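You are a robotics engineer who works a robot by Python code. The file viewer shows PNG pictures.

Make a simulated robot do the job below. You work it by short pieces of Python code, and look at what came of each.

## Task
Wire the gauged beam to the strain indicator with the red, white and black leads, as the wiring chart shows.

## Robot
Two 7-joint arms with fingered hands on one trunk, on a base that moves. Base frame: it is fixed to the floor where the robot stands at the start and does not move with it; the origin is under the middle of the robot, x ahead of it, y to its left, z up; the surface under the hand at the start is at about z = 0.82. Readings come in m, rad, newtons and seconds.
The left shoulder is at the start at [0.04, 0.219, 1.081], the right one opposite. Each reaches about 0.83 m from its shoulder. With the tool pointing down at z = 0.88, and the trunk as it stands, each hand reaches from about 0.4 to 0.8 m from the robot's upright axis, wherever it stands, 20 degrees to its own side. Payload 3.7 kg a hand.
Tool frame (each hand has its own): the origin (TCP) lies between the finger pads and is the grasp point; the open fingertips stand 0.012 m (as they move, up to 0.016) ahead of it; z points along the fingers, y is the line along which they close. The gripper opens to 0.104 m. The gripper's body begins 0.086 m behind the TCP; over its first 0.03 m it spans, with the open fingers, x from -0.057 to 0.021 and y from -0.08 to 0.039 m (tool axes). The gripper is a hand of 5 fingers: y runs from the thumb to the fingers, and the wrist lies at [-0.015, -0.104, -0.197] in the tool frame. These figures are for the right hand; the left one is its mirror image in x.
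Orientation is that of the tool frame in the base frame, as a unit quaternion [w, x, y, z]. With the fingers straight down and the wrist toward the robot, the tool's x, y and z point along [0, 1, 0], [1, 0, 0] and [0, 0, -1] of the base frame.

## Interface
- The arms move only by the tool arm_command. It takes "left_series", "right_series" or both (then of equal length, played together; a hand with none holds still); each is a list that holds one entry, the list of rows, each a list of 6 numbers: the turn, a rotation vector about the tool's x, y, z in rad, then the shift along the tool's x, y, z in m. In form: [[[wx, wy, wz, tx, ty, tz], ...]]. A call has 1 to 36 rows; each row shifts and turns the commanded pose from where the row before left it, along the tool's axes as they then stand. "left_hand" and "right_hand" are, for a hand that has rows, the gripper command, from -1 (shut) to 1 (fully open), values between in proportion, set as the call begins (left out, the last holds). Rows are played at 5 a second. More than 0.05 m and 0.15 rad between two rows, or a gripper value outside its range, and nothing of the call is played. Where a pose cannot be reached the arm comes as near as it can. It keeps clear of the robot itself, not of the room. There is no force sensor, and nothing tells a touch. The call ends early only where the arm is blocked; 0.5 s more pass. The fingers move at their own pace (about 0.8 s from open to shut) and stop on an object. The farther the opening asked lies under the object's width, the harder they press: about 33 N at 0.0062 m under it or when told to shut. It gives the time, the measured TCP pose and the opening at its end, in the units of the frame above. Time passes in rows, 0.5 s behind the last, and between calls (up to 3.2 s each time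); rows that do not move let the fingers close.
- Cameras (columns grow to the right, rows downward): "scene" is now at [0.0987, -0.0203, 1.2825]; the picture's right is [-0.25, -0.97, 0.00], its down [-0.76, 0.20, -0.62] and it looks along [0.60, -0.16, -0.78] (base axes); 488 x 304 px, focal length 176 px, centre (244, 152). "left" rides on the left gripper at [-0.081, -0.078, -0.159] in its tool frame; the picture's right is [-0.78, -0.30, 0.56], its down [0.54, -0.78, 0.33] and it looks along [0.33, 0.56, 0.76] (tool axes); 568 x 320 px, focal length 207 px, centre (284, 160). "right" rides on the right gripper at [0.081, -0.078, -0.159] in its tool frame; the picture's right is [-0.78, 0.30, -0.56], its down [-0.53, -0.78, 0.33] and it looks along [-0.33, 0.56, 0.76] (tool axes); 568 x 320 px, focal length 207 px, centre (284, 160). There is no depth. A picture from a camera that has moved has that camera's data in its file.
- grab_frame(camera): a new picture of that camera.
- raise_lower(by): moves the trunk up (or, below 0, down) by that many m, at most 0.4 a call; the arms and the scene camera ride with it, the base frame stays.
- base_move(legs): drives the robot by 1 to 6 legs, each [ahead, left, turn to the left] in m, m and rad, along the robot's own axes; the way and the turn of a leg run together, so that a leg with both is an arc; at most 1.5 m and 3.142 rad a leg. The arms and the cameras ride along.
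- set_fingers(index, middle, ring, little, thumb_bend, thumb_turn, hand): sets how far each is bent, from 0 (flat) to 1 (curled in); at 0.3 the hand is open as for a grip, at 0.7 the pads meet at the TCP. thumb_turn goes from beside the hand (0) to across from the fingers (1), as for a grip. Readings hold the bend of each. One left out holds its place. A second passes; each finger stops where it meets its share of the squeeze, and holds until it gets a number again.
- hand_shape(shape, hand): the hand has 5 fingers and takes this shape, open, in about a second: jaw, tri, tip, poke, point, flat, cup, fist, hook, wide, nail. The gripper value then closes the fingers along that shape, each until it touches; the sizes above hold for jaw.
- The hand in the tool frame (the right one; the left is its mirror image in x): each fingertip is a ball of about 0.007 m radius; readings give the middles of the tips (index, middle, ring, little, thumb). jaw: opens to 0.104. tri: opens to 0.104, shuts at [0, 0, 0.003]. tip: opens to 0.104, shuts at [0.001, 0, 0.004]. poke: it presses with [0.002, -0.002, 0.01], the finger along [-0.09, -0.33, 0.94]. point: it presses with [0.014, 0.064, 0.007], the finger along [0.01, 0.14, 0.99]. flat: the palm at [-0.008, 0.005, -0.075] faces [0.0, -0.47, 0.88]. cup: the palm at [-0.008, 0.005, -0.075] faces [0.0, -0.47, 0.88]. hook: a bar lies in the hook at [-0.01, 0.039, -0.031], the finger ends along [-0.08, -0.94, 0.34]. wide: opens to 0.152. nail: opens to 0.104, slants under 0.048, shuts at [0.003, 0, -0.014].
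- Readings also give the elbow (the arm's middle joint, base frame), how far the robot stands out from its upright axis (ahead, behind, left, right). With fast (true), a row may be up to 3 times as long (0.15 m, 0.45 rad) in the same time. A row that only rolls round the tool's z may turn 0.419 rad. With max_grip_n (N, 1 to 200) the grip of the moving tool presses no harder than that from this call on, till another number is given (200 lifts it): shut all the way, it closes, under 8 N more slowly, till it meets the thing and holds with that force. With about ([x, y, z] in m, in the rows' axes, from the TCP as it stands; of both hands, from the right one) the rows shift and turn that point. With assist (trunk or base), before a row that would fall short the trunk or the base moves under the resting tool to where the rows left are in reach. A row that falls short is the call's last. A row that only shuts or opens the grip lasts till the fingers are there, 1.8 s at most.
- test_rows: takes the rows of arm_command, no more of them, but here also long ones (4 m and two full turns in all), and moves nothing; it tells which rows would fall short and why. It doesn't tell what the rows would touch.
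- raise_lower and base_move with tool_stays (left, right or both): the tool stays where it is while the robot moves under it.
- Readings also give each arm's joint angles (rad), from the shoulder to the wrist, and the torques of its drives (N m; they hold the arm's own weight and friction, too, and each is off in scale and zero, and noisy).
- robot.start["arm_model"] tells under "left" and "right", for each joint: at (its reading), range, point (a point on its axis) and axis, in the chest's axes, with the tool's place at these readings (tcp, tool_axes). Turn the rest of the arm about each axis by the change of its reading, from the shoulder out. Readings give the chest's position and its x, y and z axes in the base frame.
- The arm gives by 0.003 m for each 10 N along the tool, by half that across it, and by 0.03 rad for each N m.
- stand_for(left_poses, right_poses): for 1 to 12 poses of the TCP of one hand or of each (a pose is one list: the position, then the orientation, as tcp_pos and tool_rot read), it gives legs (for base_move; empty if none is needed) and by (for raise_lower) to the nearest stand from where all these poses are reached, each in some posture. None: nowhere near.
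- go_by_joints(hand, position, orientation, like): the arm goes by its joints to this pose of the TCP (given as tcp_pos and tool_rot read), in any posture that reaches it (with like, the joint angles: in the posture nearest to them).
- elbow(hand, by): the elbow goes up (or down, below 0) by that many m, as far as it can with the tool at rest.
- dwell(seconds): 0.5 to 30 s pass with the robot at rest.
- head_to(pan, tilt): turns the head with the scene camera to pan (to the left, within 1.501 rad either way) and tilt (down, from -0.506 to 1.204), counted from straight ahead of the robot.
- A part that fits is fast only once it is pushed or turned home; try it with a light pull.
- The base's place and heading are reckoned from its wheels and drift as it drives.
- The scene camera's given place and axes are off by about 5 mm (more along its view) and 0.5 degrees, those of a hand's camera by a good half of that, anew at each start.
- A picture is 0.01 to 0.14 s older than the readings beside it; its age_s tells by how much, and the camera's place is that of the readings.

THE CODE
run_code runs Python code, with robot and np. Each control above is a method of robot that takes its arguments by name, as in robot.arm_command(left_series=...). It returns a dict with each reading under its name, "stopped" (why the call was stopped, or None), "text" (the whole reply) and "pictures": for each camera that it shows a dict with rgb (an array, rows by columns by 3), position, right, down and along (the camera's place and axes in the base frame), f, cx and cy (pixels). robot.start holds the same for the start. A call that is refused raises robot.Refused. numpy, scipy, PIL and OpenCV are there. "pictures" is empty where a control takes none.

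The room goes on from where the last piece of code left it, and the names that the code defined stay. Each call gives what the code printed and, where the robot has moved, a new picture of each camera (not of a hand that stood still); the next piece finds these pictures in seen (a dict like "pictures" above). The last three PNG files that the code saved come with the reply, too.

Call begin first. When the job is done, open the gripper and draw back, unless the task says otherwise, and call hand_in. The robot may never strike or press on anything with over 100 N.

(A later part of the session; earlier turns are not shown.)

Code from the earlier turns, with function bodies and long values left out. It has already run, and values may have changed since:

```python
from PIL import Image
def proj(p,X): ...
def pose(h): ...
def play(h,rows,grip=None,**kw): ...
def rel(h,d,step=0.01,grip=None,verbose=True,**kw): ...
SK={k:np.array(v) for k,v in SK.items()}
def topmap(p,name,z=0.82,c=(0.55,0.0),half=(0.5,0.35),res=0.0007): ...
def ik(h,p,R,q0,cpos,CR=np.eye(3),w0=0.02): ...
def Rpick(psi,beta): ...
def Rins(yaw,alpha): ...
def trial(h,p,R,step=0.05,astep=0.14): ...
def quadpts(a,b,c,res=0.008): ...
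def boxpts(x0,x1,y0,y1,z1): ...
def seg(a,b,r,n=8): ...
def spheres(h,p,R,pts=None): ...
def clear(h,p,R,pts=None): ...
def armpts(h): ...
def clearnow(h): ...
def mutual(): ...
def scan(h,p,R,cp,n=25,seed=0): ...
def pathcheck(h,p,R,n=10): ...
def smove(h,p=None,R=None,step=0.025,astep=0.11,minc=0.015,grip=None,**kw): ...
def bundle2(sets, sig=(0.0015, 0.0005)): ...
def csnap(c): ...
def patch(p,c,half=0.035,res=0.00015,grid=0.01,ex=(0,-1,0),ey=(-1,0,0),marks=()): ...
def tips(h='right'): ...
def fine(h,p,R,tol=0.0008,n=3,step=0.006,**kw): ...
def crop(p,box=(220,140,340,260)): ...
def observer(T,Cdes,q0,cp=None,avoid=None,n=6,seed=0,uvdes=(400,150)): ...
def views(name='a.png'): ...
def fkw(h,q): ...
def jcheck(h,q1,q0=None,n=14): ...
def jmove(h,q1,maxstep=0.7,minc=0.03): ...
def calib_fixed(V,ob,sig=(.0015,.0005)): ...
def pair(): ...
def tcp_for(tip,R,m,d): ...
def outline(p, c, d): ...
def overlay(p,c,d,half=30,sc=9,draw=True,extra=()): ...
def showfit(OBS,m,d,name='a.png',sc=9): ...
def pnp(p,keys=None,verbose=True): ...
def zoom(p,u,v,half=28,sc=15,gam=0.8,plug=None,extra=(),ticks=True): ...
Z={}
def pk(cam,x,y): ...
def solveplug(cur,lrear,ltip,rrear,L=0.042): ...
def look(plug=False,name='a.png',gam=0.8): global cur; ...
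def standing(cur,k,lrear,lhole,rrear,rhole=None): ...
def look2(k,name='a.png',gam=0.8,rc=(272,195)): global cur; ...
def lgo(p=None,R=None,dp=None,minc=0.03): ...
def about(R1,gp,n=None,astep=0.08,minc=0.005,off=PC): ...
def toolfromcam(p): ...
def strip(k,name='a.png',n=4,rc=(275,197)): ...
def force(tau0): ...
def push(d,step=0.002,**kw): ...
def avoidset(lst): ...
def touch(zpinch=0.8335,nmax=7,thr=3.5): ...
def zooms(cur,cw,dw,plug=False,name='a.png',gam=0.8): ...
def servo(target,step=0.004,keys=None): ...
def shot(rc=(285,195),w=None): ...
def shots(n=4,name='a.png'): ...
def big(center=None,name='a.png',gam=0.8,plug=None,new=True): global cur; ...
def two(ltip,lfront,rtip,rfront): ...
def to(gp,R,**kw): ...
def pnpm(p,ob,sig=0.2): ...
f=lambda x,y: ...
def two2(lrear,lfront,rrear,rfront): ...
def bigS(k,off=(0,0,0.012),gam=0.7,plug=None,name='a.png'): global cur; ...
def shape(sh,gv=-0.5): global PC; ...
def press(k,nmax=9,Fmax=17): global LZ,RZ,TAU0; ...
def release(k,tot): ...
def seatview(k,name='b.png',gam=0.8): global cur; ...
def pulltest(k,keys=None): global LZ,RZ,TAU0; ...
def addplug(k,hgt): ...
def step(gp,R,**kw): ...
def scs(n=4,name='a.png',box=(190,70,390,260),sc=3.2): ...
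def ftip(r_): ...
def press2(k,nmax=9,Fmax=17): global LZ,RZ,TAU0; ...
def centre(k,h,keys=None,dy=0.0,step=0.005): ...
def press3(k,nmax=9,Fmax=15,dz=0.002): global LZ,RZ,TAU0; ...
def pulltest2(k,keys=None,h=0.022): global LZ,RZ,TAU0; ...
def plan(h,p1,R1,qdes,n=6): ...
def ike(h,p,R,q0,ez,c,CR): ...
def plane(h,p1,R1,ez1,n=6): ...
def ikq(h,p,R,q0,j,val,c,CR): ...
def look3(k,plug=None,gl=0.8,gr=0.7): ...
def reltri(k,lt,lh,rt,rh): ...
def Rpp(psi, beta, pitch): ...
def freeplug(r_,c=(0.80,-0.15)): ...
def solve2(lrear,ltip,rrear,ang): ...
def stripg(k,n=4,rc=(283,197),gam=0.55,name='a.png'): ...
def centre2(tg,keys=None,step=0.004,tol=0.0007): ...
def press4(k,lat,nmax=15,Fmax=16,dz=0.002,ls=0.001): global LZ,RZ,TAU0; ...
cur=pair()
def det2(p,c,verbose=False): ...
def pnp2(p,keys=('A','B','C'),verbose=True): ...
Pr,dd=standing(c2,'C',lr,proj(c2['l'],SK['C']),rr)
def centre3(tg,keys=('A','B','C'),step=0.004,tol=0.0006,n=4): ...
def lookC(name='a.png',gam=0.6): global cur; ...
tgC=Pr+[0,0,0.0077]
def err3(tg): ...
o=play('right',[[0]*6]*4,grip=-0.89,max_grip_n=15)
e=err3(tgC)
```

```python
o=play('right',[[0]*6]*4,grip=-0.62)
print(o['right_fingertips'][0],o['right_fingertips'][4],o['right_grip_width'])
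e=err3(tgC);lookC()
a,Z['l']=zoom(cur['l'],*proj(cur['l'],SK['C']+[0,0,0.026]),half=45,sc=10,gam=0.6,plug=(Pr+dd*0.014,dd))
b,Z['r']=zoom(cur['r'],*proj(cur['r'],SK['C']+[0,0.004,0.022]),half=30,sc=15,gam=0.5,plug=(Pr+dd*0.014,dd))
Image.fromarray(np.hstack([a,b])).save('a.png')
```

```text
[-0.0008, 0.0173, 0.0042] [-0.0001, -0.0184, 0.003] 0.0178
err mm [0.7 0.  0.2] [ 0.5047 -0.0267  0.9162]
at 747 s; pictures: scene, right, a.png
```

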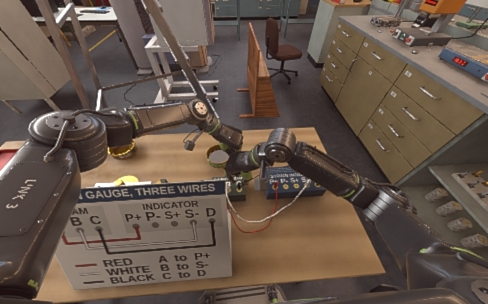

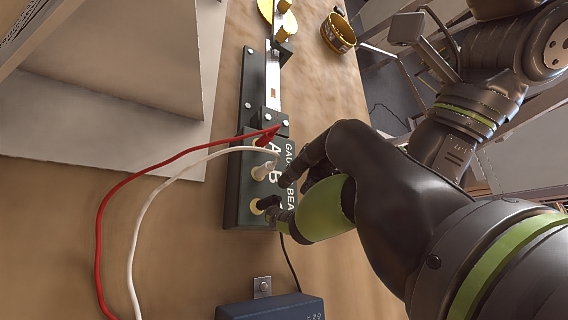

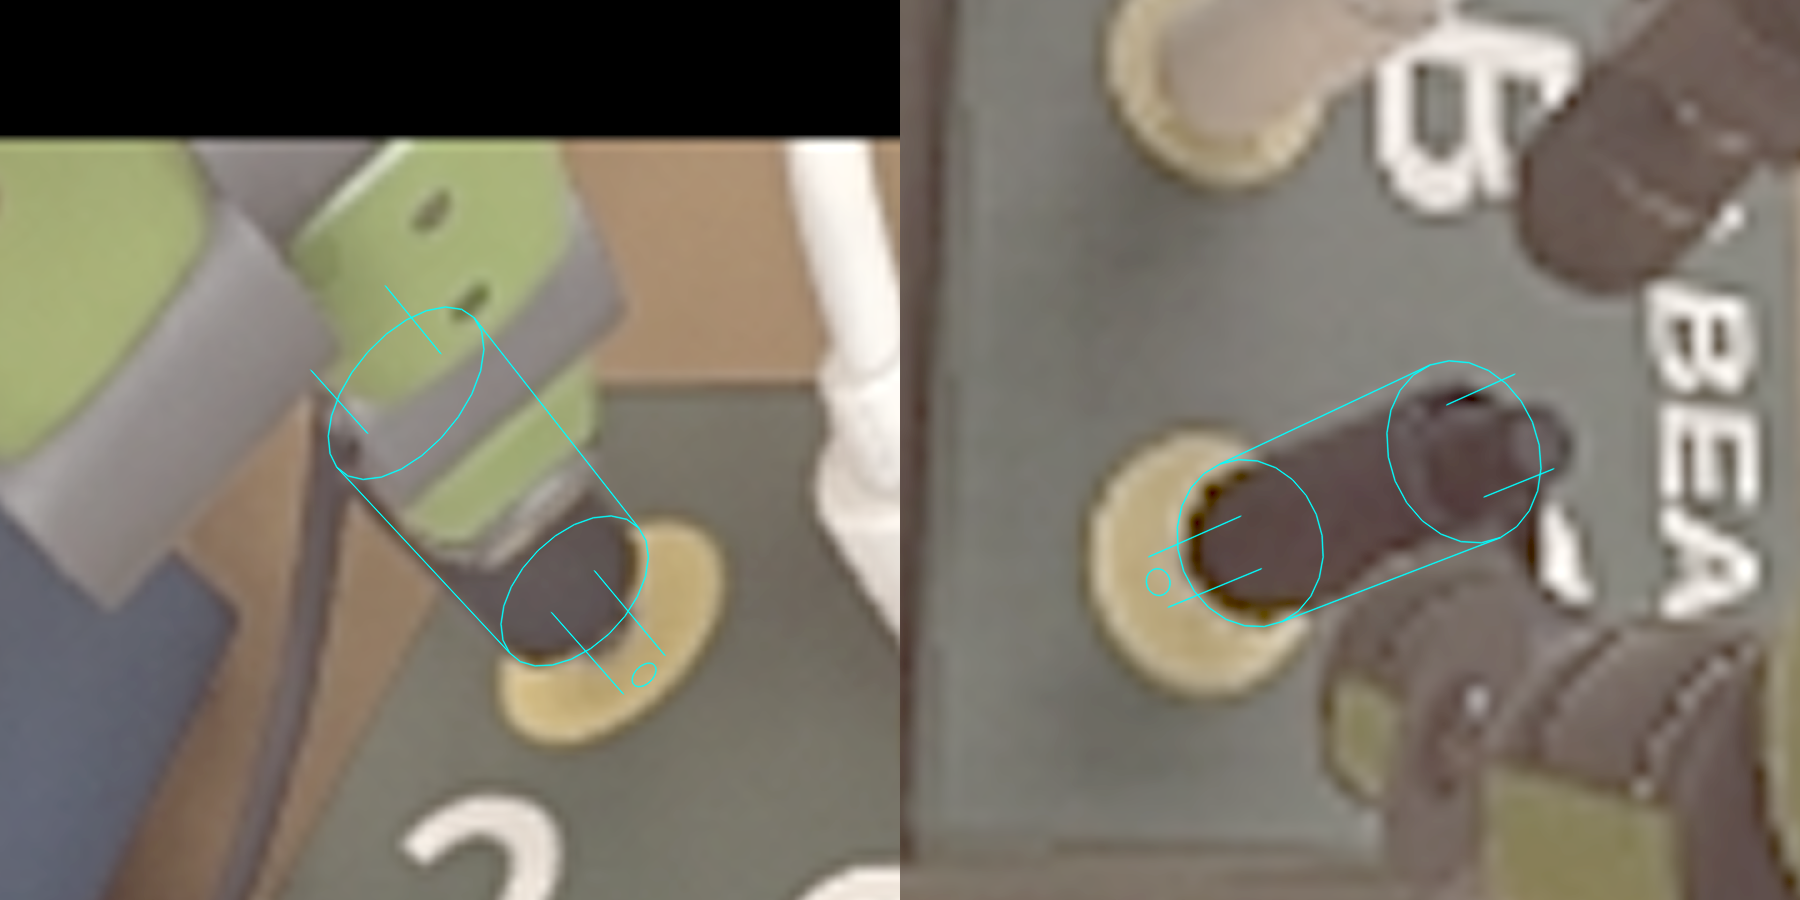

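```python
o=play('right',[[0]*6]*8,grip=-0.89,max_grip_n=15)
ft=o['right_fingertips'];print(ft[0],ft[4],o['right_grip_width'])
e=err3(tgC)
sep=ft[0][1]-ft[4][1]
if 0.014<sep<0.0192 and abs(ft[0][0]-ft[4][0])<0.003 and np.linalg.norm(e[:2])<0.0012:
    tot=press4('C',[-0.0008,-0.0012,0],nmax=14,Fmax=16);print(tot)
    e=err3(SK['C'])
lookC()
```

```text
[0.0005, 0.0097, 0.0039] [-0.0005, -0.0108, 0.0024] 0.0061
err mm [0.3 0.2 0.6] [ 0.5047 -0.0267  0.9162]
at 749 s; pictures: scene, right, a.png
```

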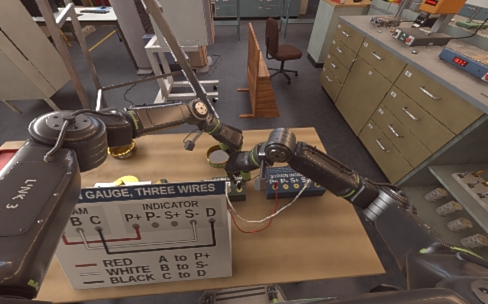

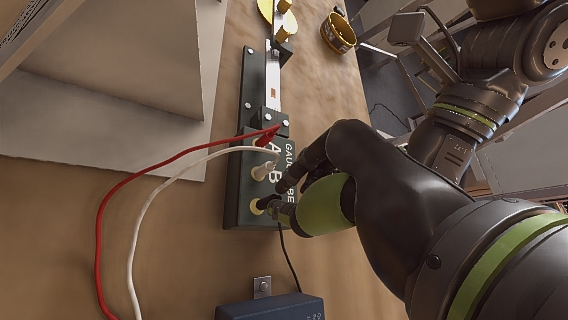

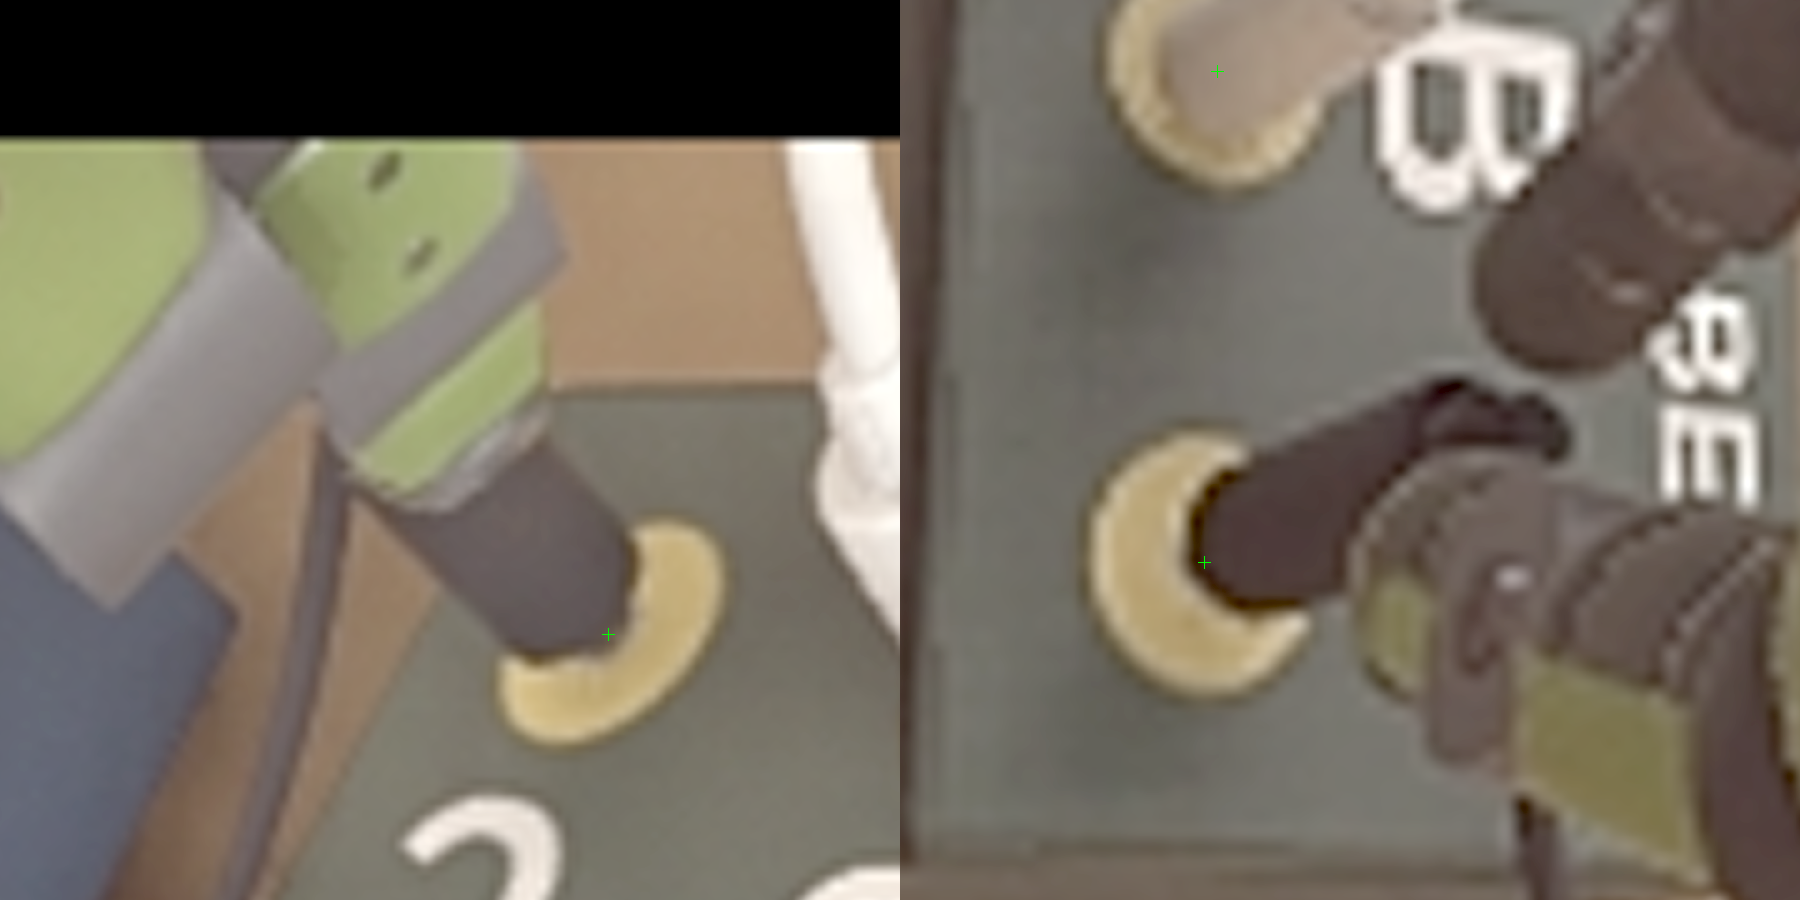

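```python
o=play('right',[[0]*6]*8,grip=-1,max_grip_n=9)
ft=o['right_fingertips'];print(ft[0],ft[4],o['right_grip_width'])
e=err3(tgC)
sep=ft[0][1]-ft[4][1]
if 0.014<sep<0.0192 and abs(ft[0][0]-ft[4][0])<0.003 and np.linalg.norm(e[:2])<0.0012:
    tot=press4('C',[-0.0008,-0.0012,0],nmax=14,Fmax=16);print(tot)
    e=err3(SK['C'])
lookC()
```

```text
[0.0005, 0.0065, 0.0052] [0.001, -0.0083, 0.0033] 0.0001
err mm [-0.7  0.1  0.2] [ 0.5046 -0.0268  0.9168]
   t 752.2 F [ 0.3 -0.  -2.4] [0.0005, 0.0065, 0.0052] [0.001, -0.0083, 0.0033]
   t 752.9 F [ 0.  -0.6 -4.3] [0.0005, 0.0065, 0.0052] [0.001, -0.0083, 0.0033]
   t 753.5 F [-0.7 -0.5 -6.7] [0.0005, 0.0065, 0.0052] [-0.0013, -0.0069, 0.003]
   t 754.2 F [-0.6 -0.9 -7.3] [0.0005, 0.0065, 0.0052] [-0.0013, -0.0069, 0.003]
   t 754.9 F [  0.4   0.1 -12.4] [0.0005, 0.0065, 0.0052] [-0.0013, -0.0069, 0.003]
   t 755.6 F [  1.9   0.7 -15.4] [0.0005, 0.0065, 0.0052] [-0.0019, -0.0065, 0.0023]
   t 756.0 F [  3.7   0.9 -16.5] [0.0005, 0.0065, 0.0052] [-0.0009, -0.0068, 0.0025]
[-0.0015 -0.0027 -0.014 ]
err mm [ 0.9  1.9 37.5] [ 0.5032 -0.0276  0.9121]
at 756 s; pictures: scene, right, a.png
```

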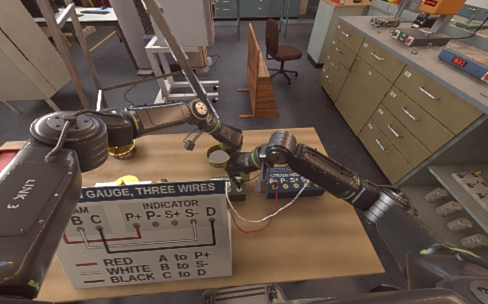

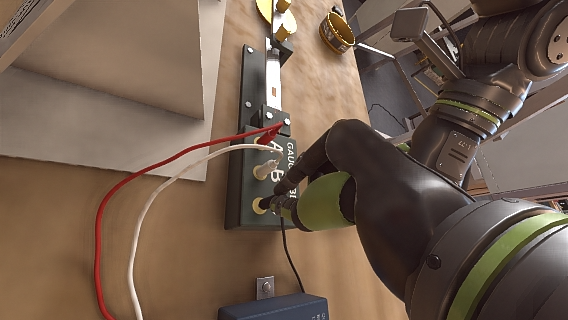

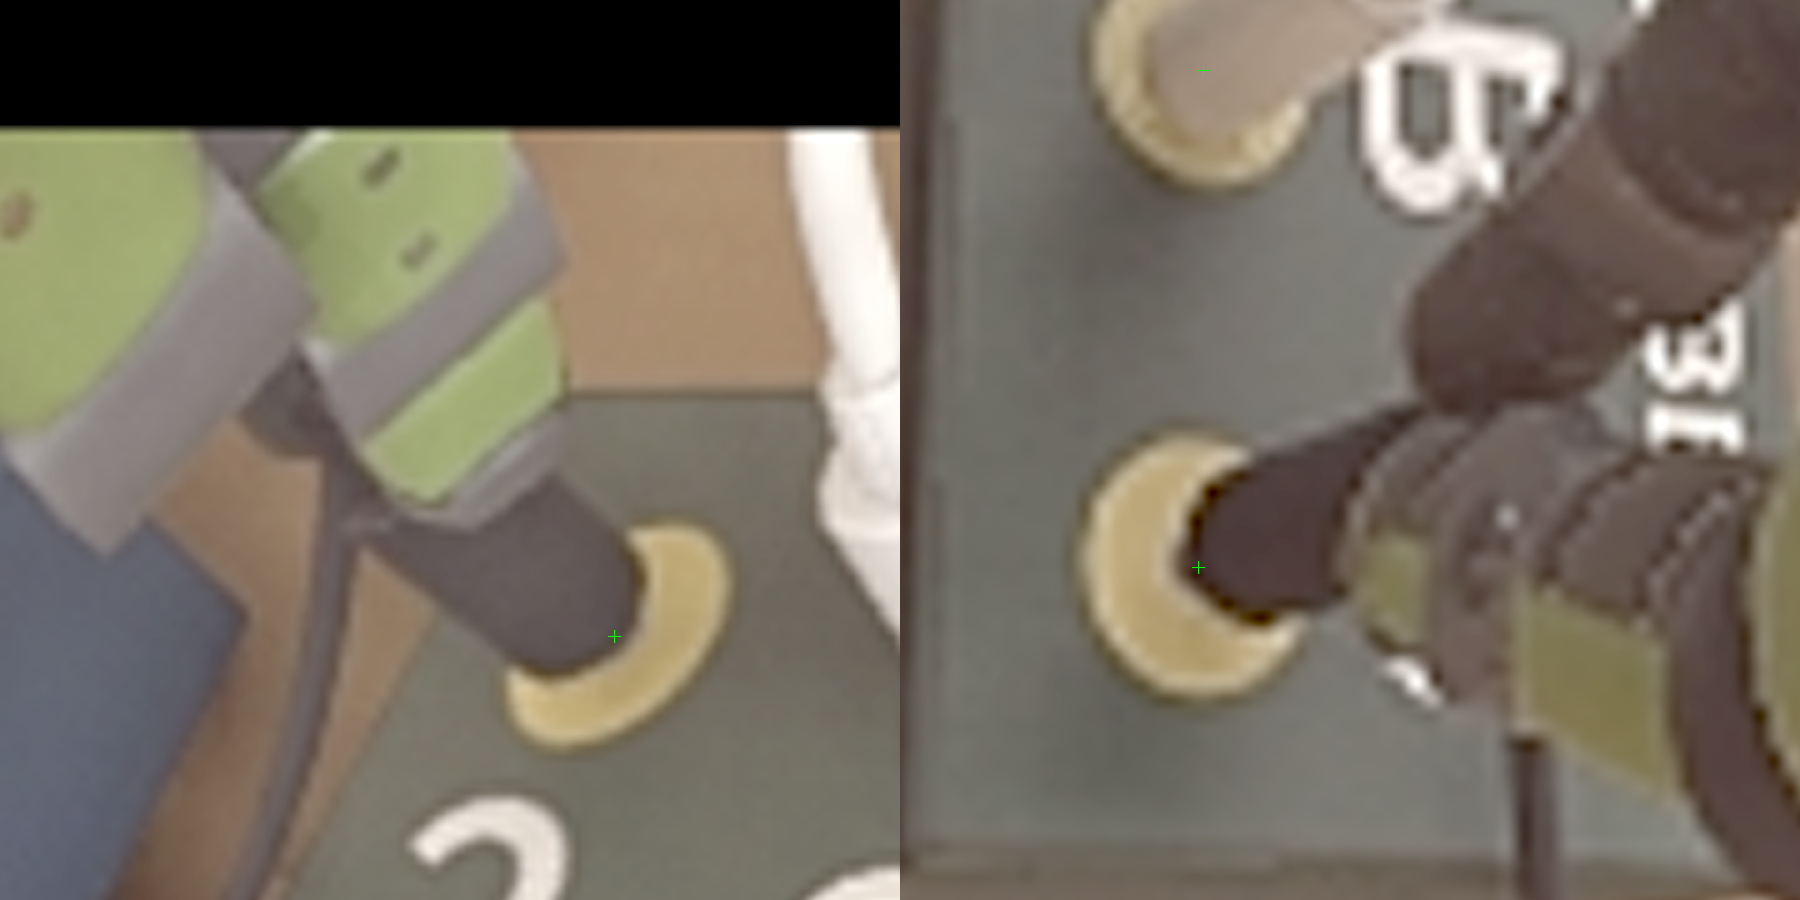

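```python
stripg('C',n=4,rc=(268,203),name='b.png')
rel('right',[0.001,0.002,0.011],step=0.003)
o=play('right',[[0]*6]*4,grip=-0.55)
rel('right',[0,0,0.022],step=0.005)
lookC()
a,Z['l']=zoom(cur['l'],*proj(cur['l'],SK['C']+[0,0,0.022]),half=30,sc=15,gam=0.55,extra=SK.values())
b,Z['r']=zoom(cur['r'],*proj(cur['r'],SK['C']+[0,0.002,0.018]),half=22,sc=20,gam=0.5,extra=SK.values())
Image.fromarray(np.hstack([a,np.pad(b,((0,20),(0,0),(0,0)))])).save('a.png')
```

```text
right at [ 0.5026 -0.0265  0.9137] moved mm [-0.6  1.1  1.6] w 0.0001
right at [ 0.5035 -0.0278  0.9355] moved mm [ 0.6 -1.8 21.6] w 0.0249
at 760 s; pictures: scene, right, b.png, a.png
```

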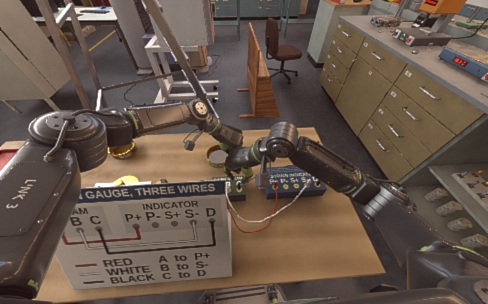

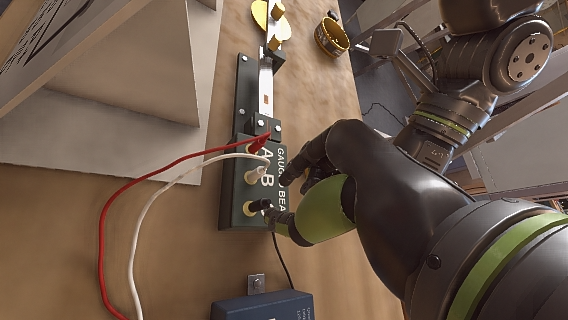

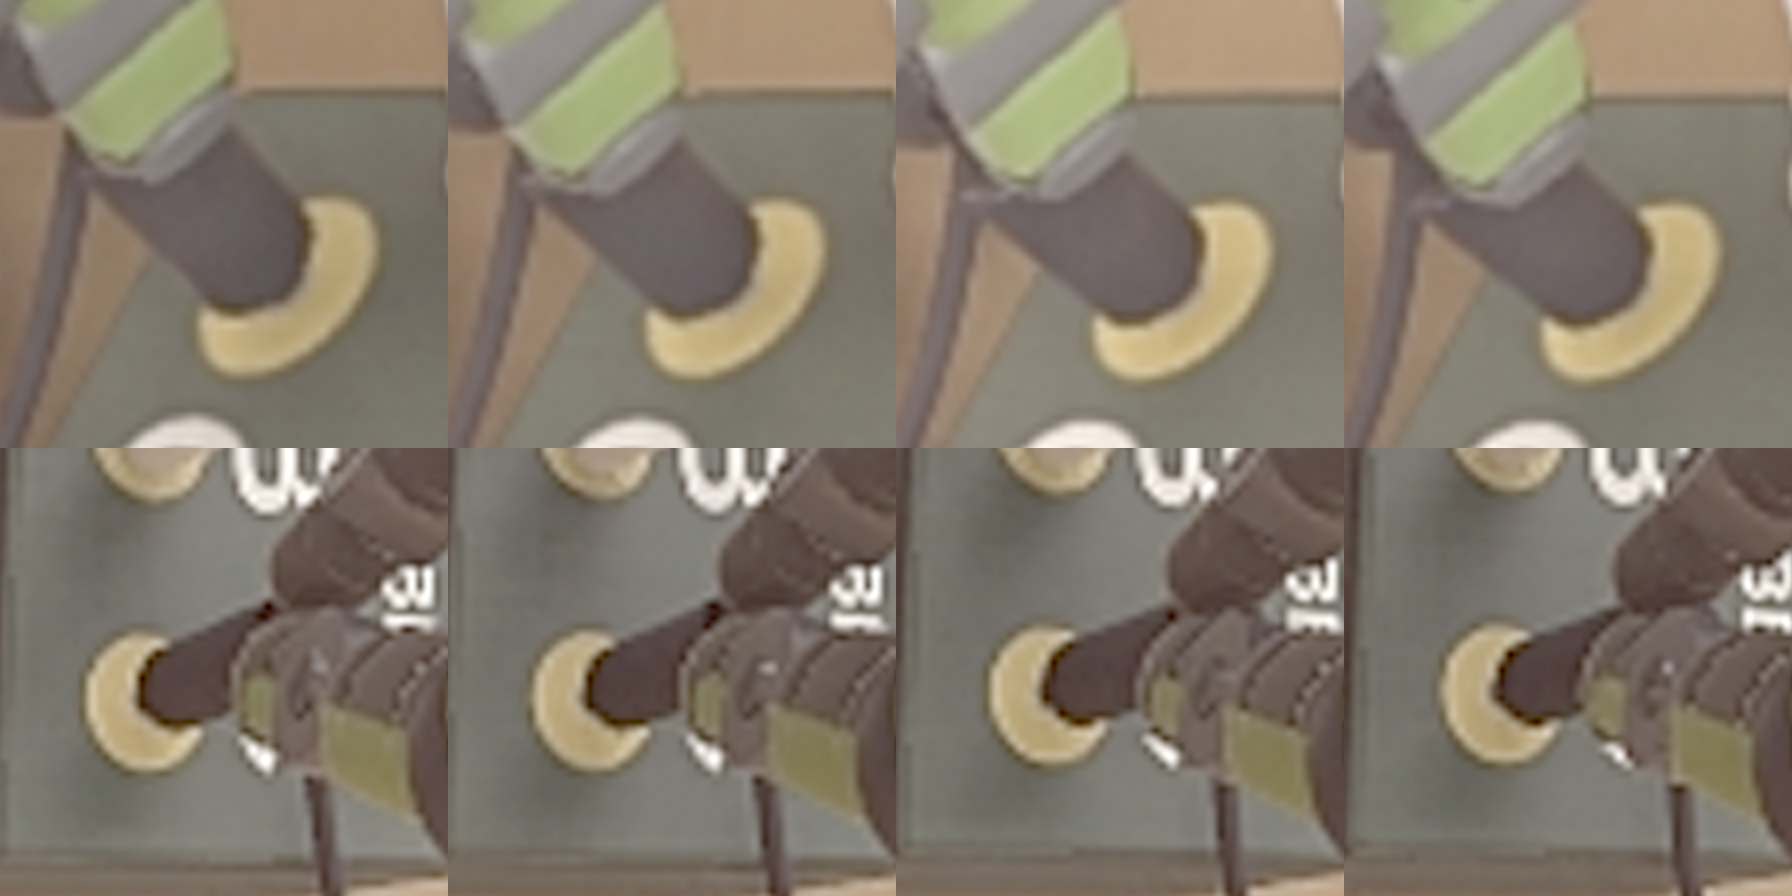

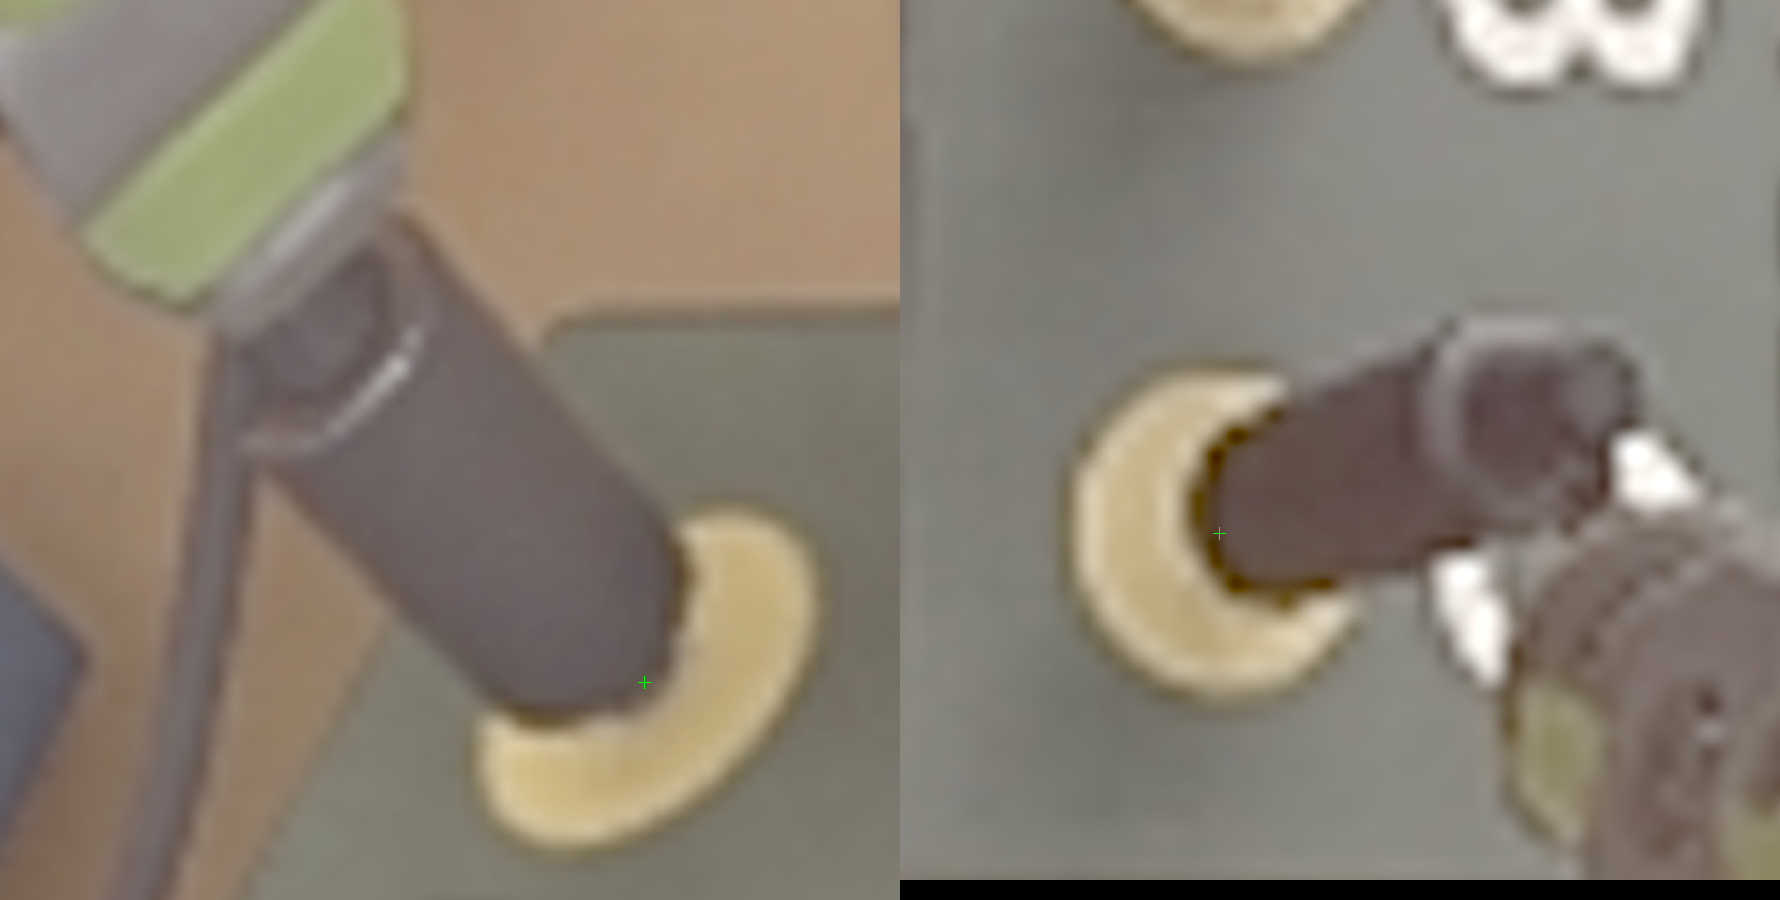

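```python
Pr,dd=standing(cur,'C',pk('l',327,335),proj(cur['l'],SK['C']),pk('r',1522,420))
print((Pr-SK['C'])*1000)
# cable route from the plug
Image.fromarray(cur['l']['rgb'][:160,200:500]).resize((1500,800),Image.LANCZOS).save('a.png')
Image.fromarray(cur['r']['rgb'][150:320,200:380]).resize((900,850),Image.LANCZOS).save('b.png')
```

```text
rear [ 0.5042 -0.028   0.9043] [array([0., 0.]), array([0., 0.])] len above panel 0.03412950785900955 dir [-0.0379 -0.0224 -0.999 ] tilt 2.5261375959775023
[ 1.2948  0.7656 34.0963]
at 760 s; pictures: a.png, b.png
```

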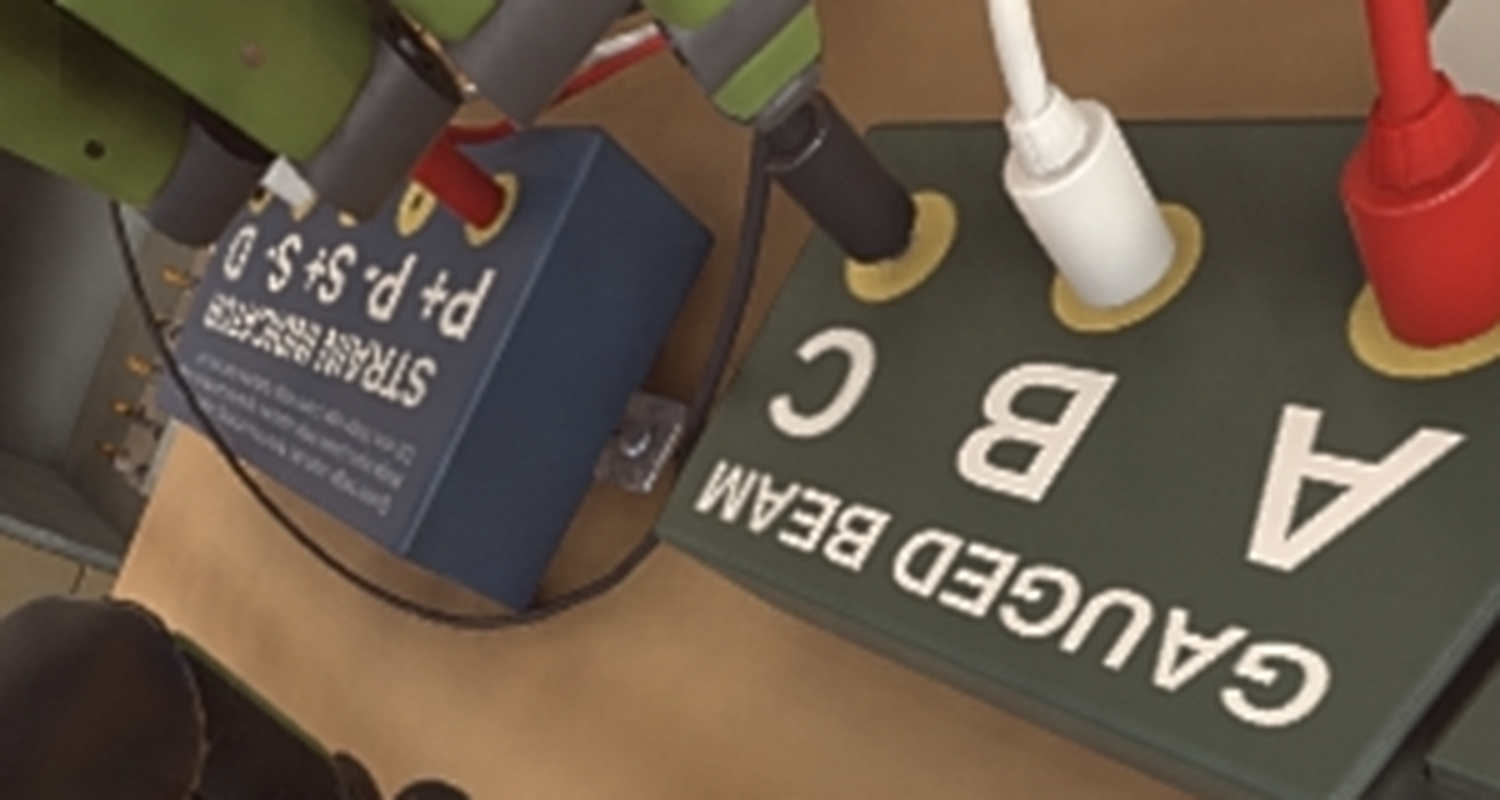

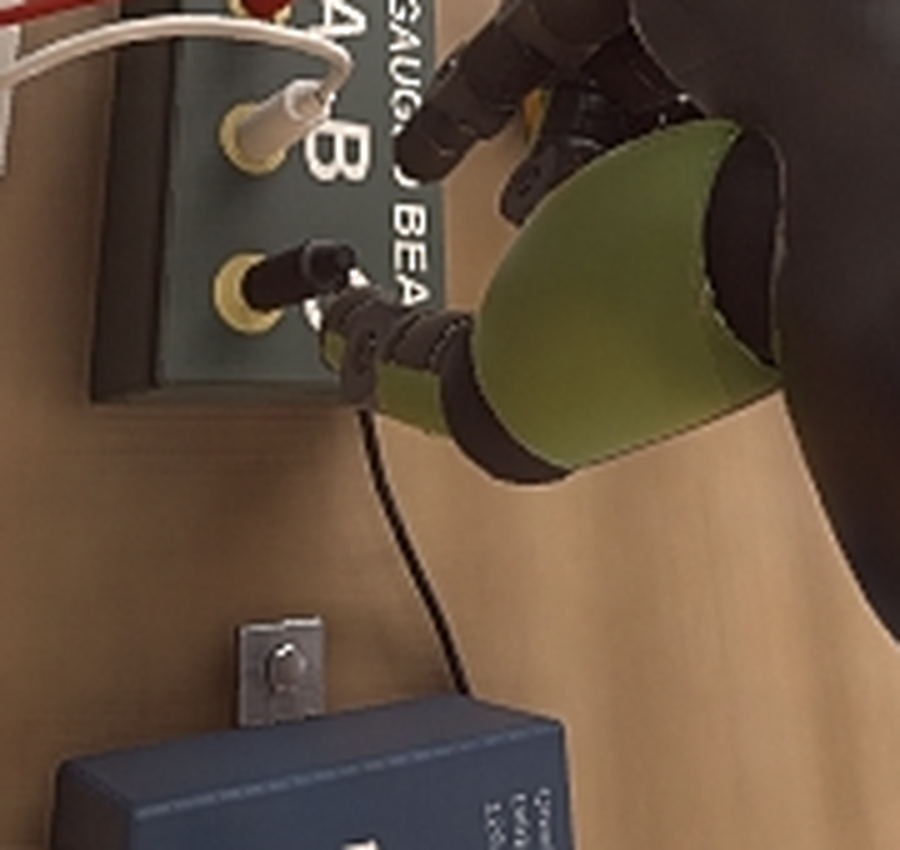

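```python
MID=np.array([0.0005,-0.0005,0.0038])
def err4(tg):
    r_=pnp2(csnap('right'),verbose=False);p,R=toolfromcam(r_);e=p+R@MID-np.array(tg);print('err mm',np.round(e*1000,1),'tool',np.round(R.T@e*1000,1));return e
R=pose('right')[1]
tgC=Pr+[0,0,0.0072]-R[:,0]*0.0002
e=err4(tgC);rel('right',-e+[0,0,0.003],step=0.004,verbose=False);e=err4(tgC)
for i in range(5):
    if np.linalg.norm(e[:2])<0.0005 and abs(e[2])<0.0007: break
    rel('right',-e*0.6,step=0.001,verbose=False);e=err4(tgC)
o=play('right',[[0]*6]*8,grip=-0.9,max_grip_n=12)
ft=o['right_fingertips'];print(ft[0],ft[4],o['right_grip_width'])
e=err4(tgC);lookC()
a,Z['l']=zoom(cur['l'],*proj(cur['l'],SK['C']+[0,0,0.026]),half=45,sc=10,gam=0.6,plug=(Pr+dd*0.014,dd))
b,Z['r']=zoom(cur['r'],*proj(cur['r'],SK['C']+[0,0.004,0.022]),half=30,sc=15,gam=0.5,plug=(Pr+dd*0.014,dd))
Image.fromarray(np.hstack([a,b])).save('a.png')
```

```text
err mm [-0.5  1.  20. ] tool [  0.9   0.6 -20. ]
err mm [0.1 0.6 1.8] tool [ 0.2  0.6 -1.8]
err mm [-1.  -0.6  2.5] tool [ 0.6 -1.  -2.5]
err mm [-0.5 -0.1  1.5] tool [ 0.4 -0.3 -1.5]
err mm [0.  0.9 0.4] tool [ 0.4  0.9 -0.4]
err mm [ 0.1  0.7 -0.5] tool [0.2 0.7 0.5]
err mm [ 0.  -0.8 -0.2] tool [-0.4 -0.7  0.2]
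[0.0014, 0.0084, 0.0041] [-0.0008, -0.0101, 0.0036] 0.0019
err mm [-0.1 -0.7  0.4] tool [-0.2 -0.7 -0.4]
at 767 s; pictures: scene, right, a.png
```

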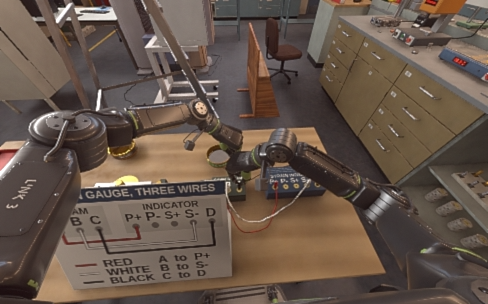

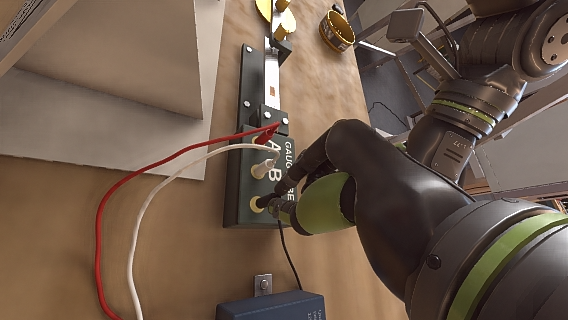

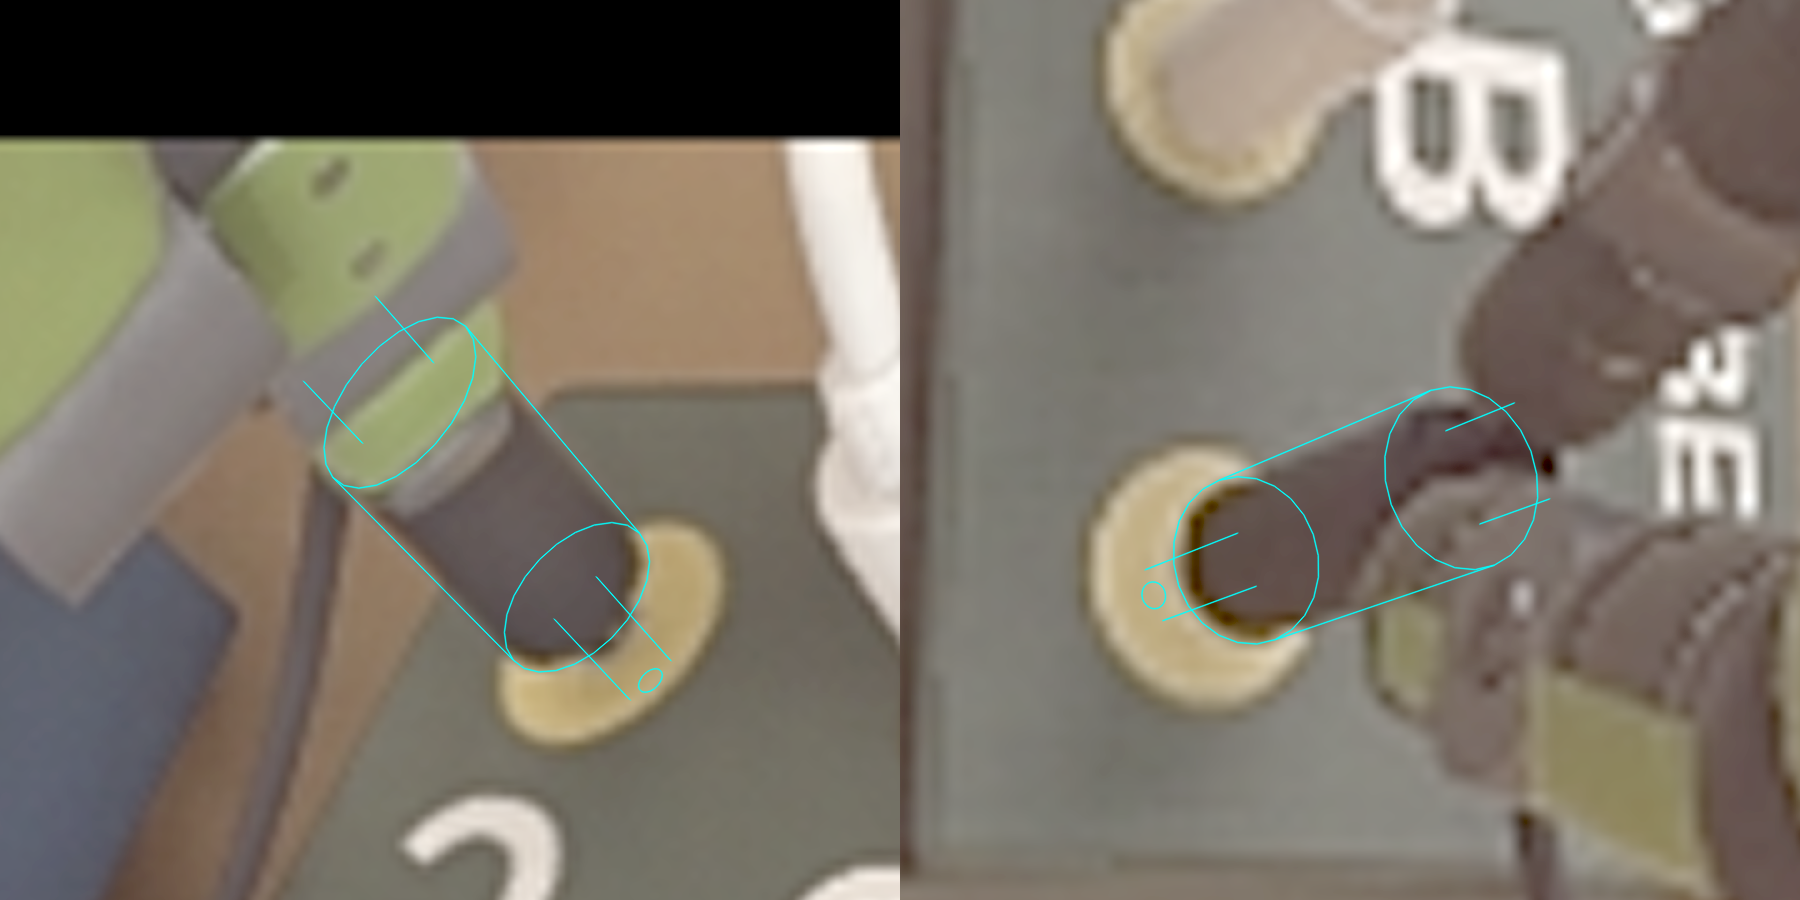

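```python
tot=press4('C',[-0.0012,0.0002,0],nmax=14,Fmax=16);print(tot)
e=err3(SK['C'])
stripg('C',n=4,rc=(268,203),name='b.png')
lookC()
```

```text
t 767.5 F [-0.1  0.1 -1.1] [0.0014, 0.0084, 0.0041] [-0.0008, -0.0101, 0.0036]
   t 768.1 F [ 0.   0.5 -2.6] [0.001, 0.0092, 0.004] [-0.0008, -0.0101, 0.0036]
   t 768.6 F [-0.1  0.4 -4.4] [0.001, 0.0092, 0.004] [-0.0008, -0.0101, 0.0036]
   t 769.4 F [-0.   0.  -5.8] [0.001, 0.0092, 0.004] [-0.0008, -0.0101, 0.0036]
   t 770.2 F [-0.6  0.2 -7.9] [0.001, 0.0092, 0.004] [-0.0015, -0.0093, 0.0029]
   t 770.9 F [ 0.   0.6 -7.2] [0.001, 0.0092, 0.004] [-0.0015, -0.0093, 0.0029]
   t 771.5 F [-0.9  0.2 -7.7] [0.001, 0.0092, 0.004] [-0.0015, -0.0093, 0.0029]
   t 772.1 F [ -0.2   0.5 -10.5] [0.001, 0.0092, 0.004] [-0.0015, -0.0093, 0.0029]
   t 772.6 F [ -0.1   0.1 -11.3] [0.0017, 0.008, 0.0031] [-0.0015, -0.0093, 0.0029]
   t 773.3 F [ -0.6   0.  -14.7] [0.0015, 0.0092, 0.0036] [-0.0015, -0.0093, 0.0029]
   t 773.9 F [ -0.1   1.3 -19.2] [0.0015, 0.0092, 0.0036] [-0.0007, -0.0117, 0.0032]
[-0.0022 -0.002  -0.022 ]
err mm [ 0.5 -0.2 29.9] [ 0.5035 -0.0282  0.9038]
at 774 s; pictures: scene, right, b.png, a.png
```

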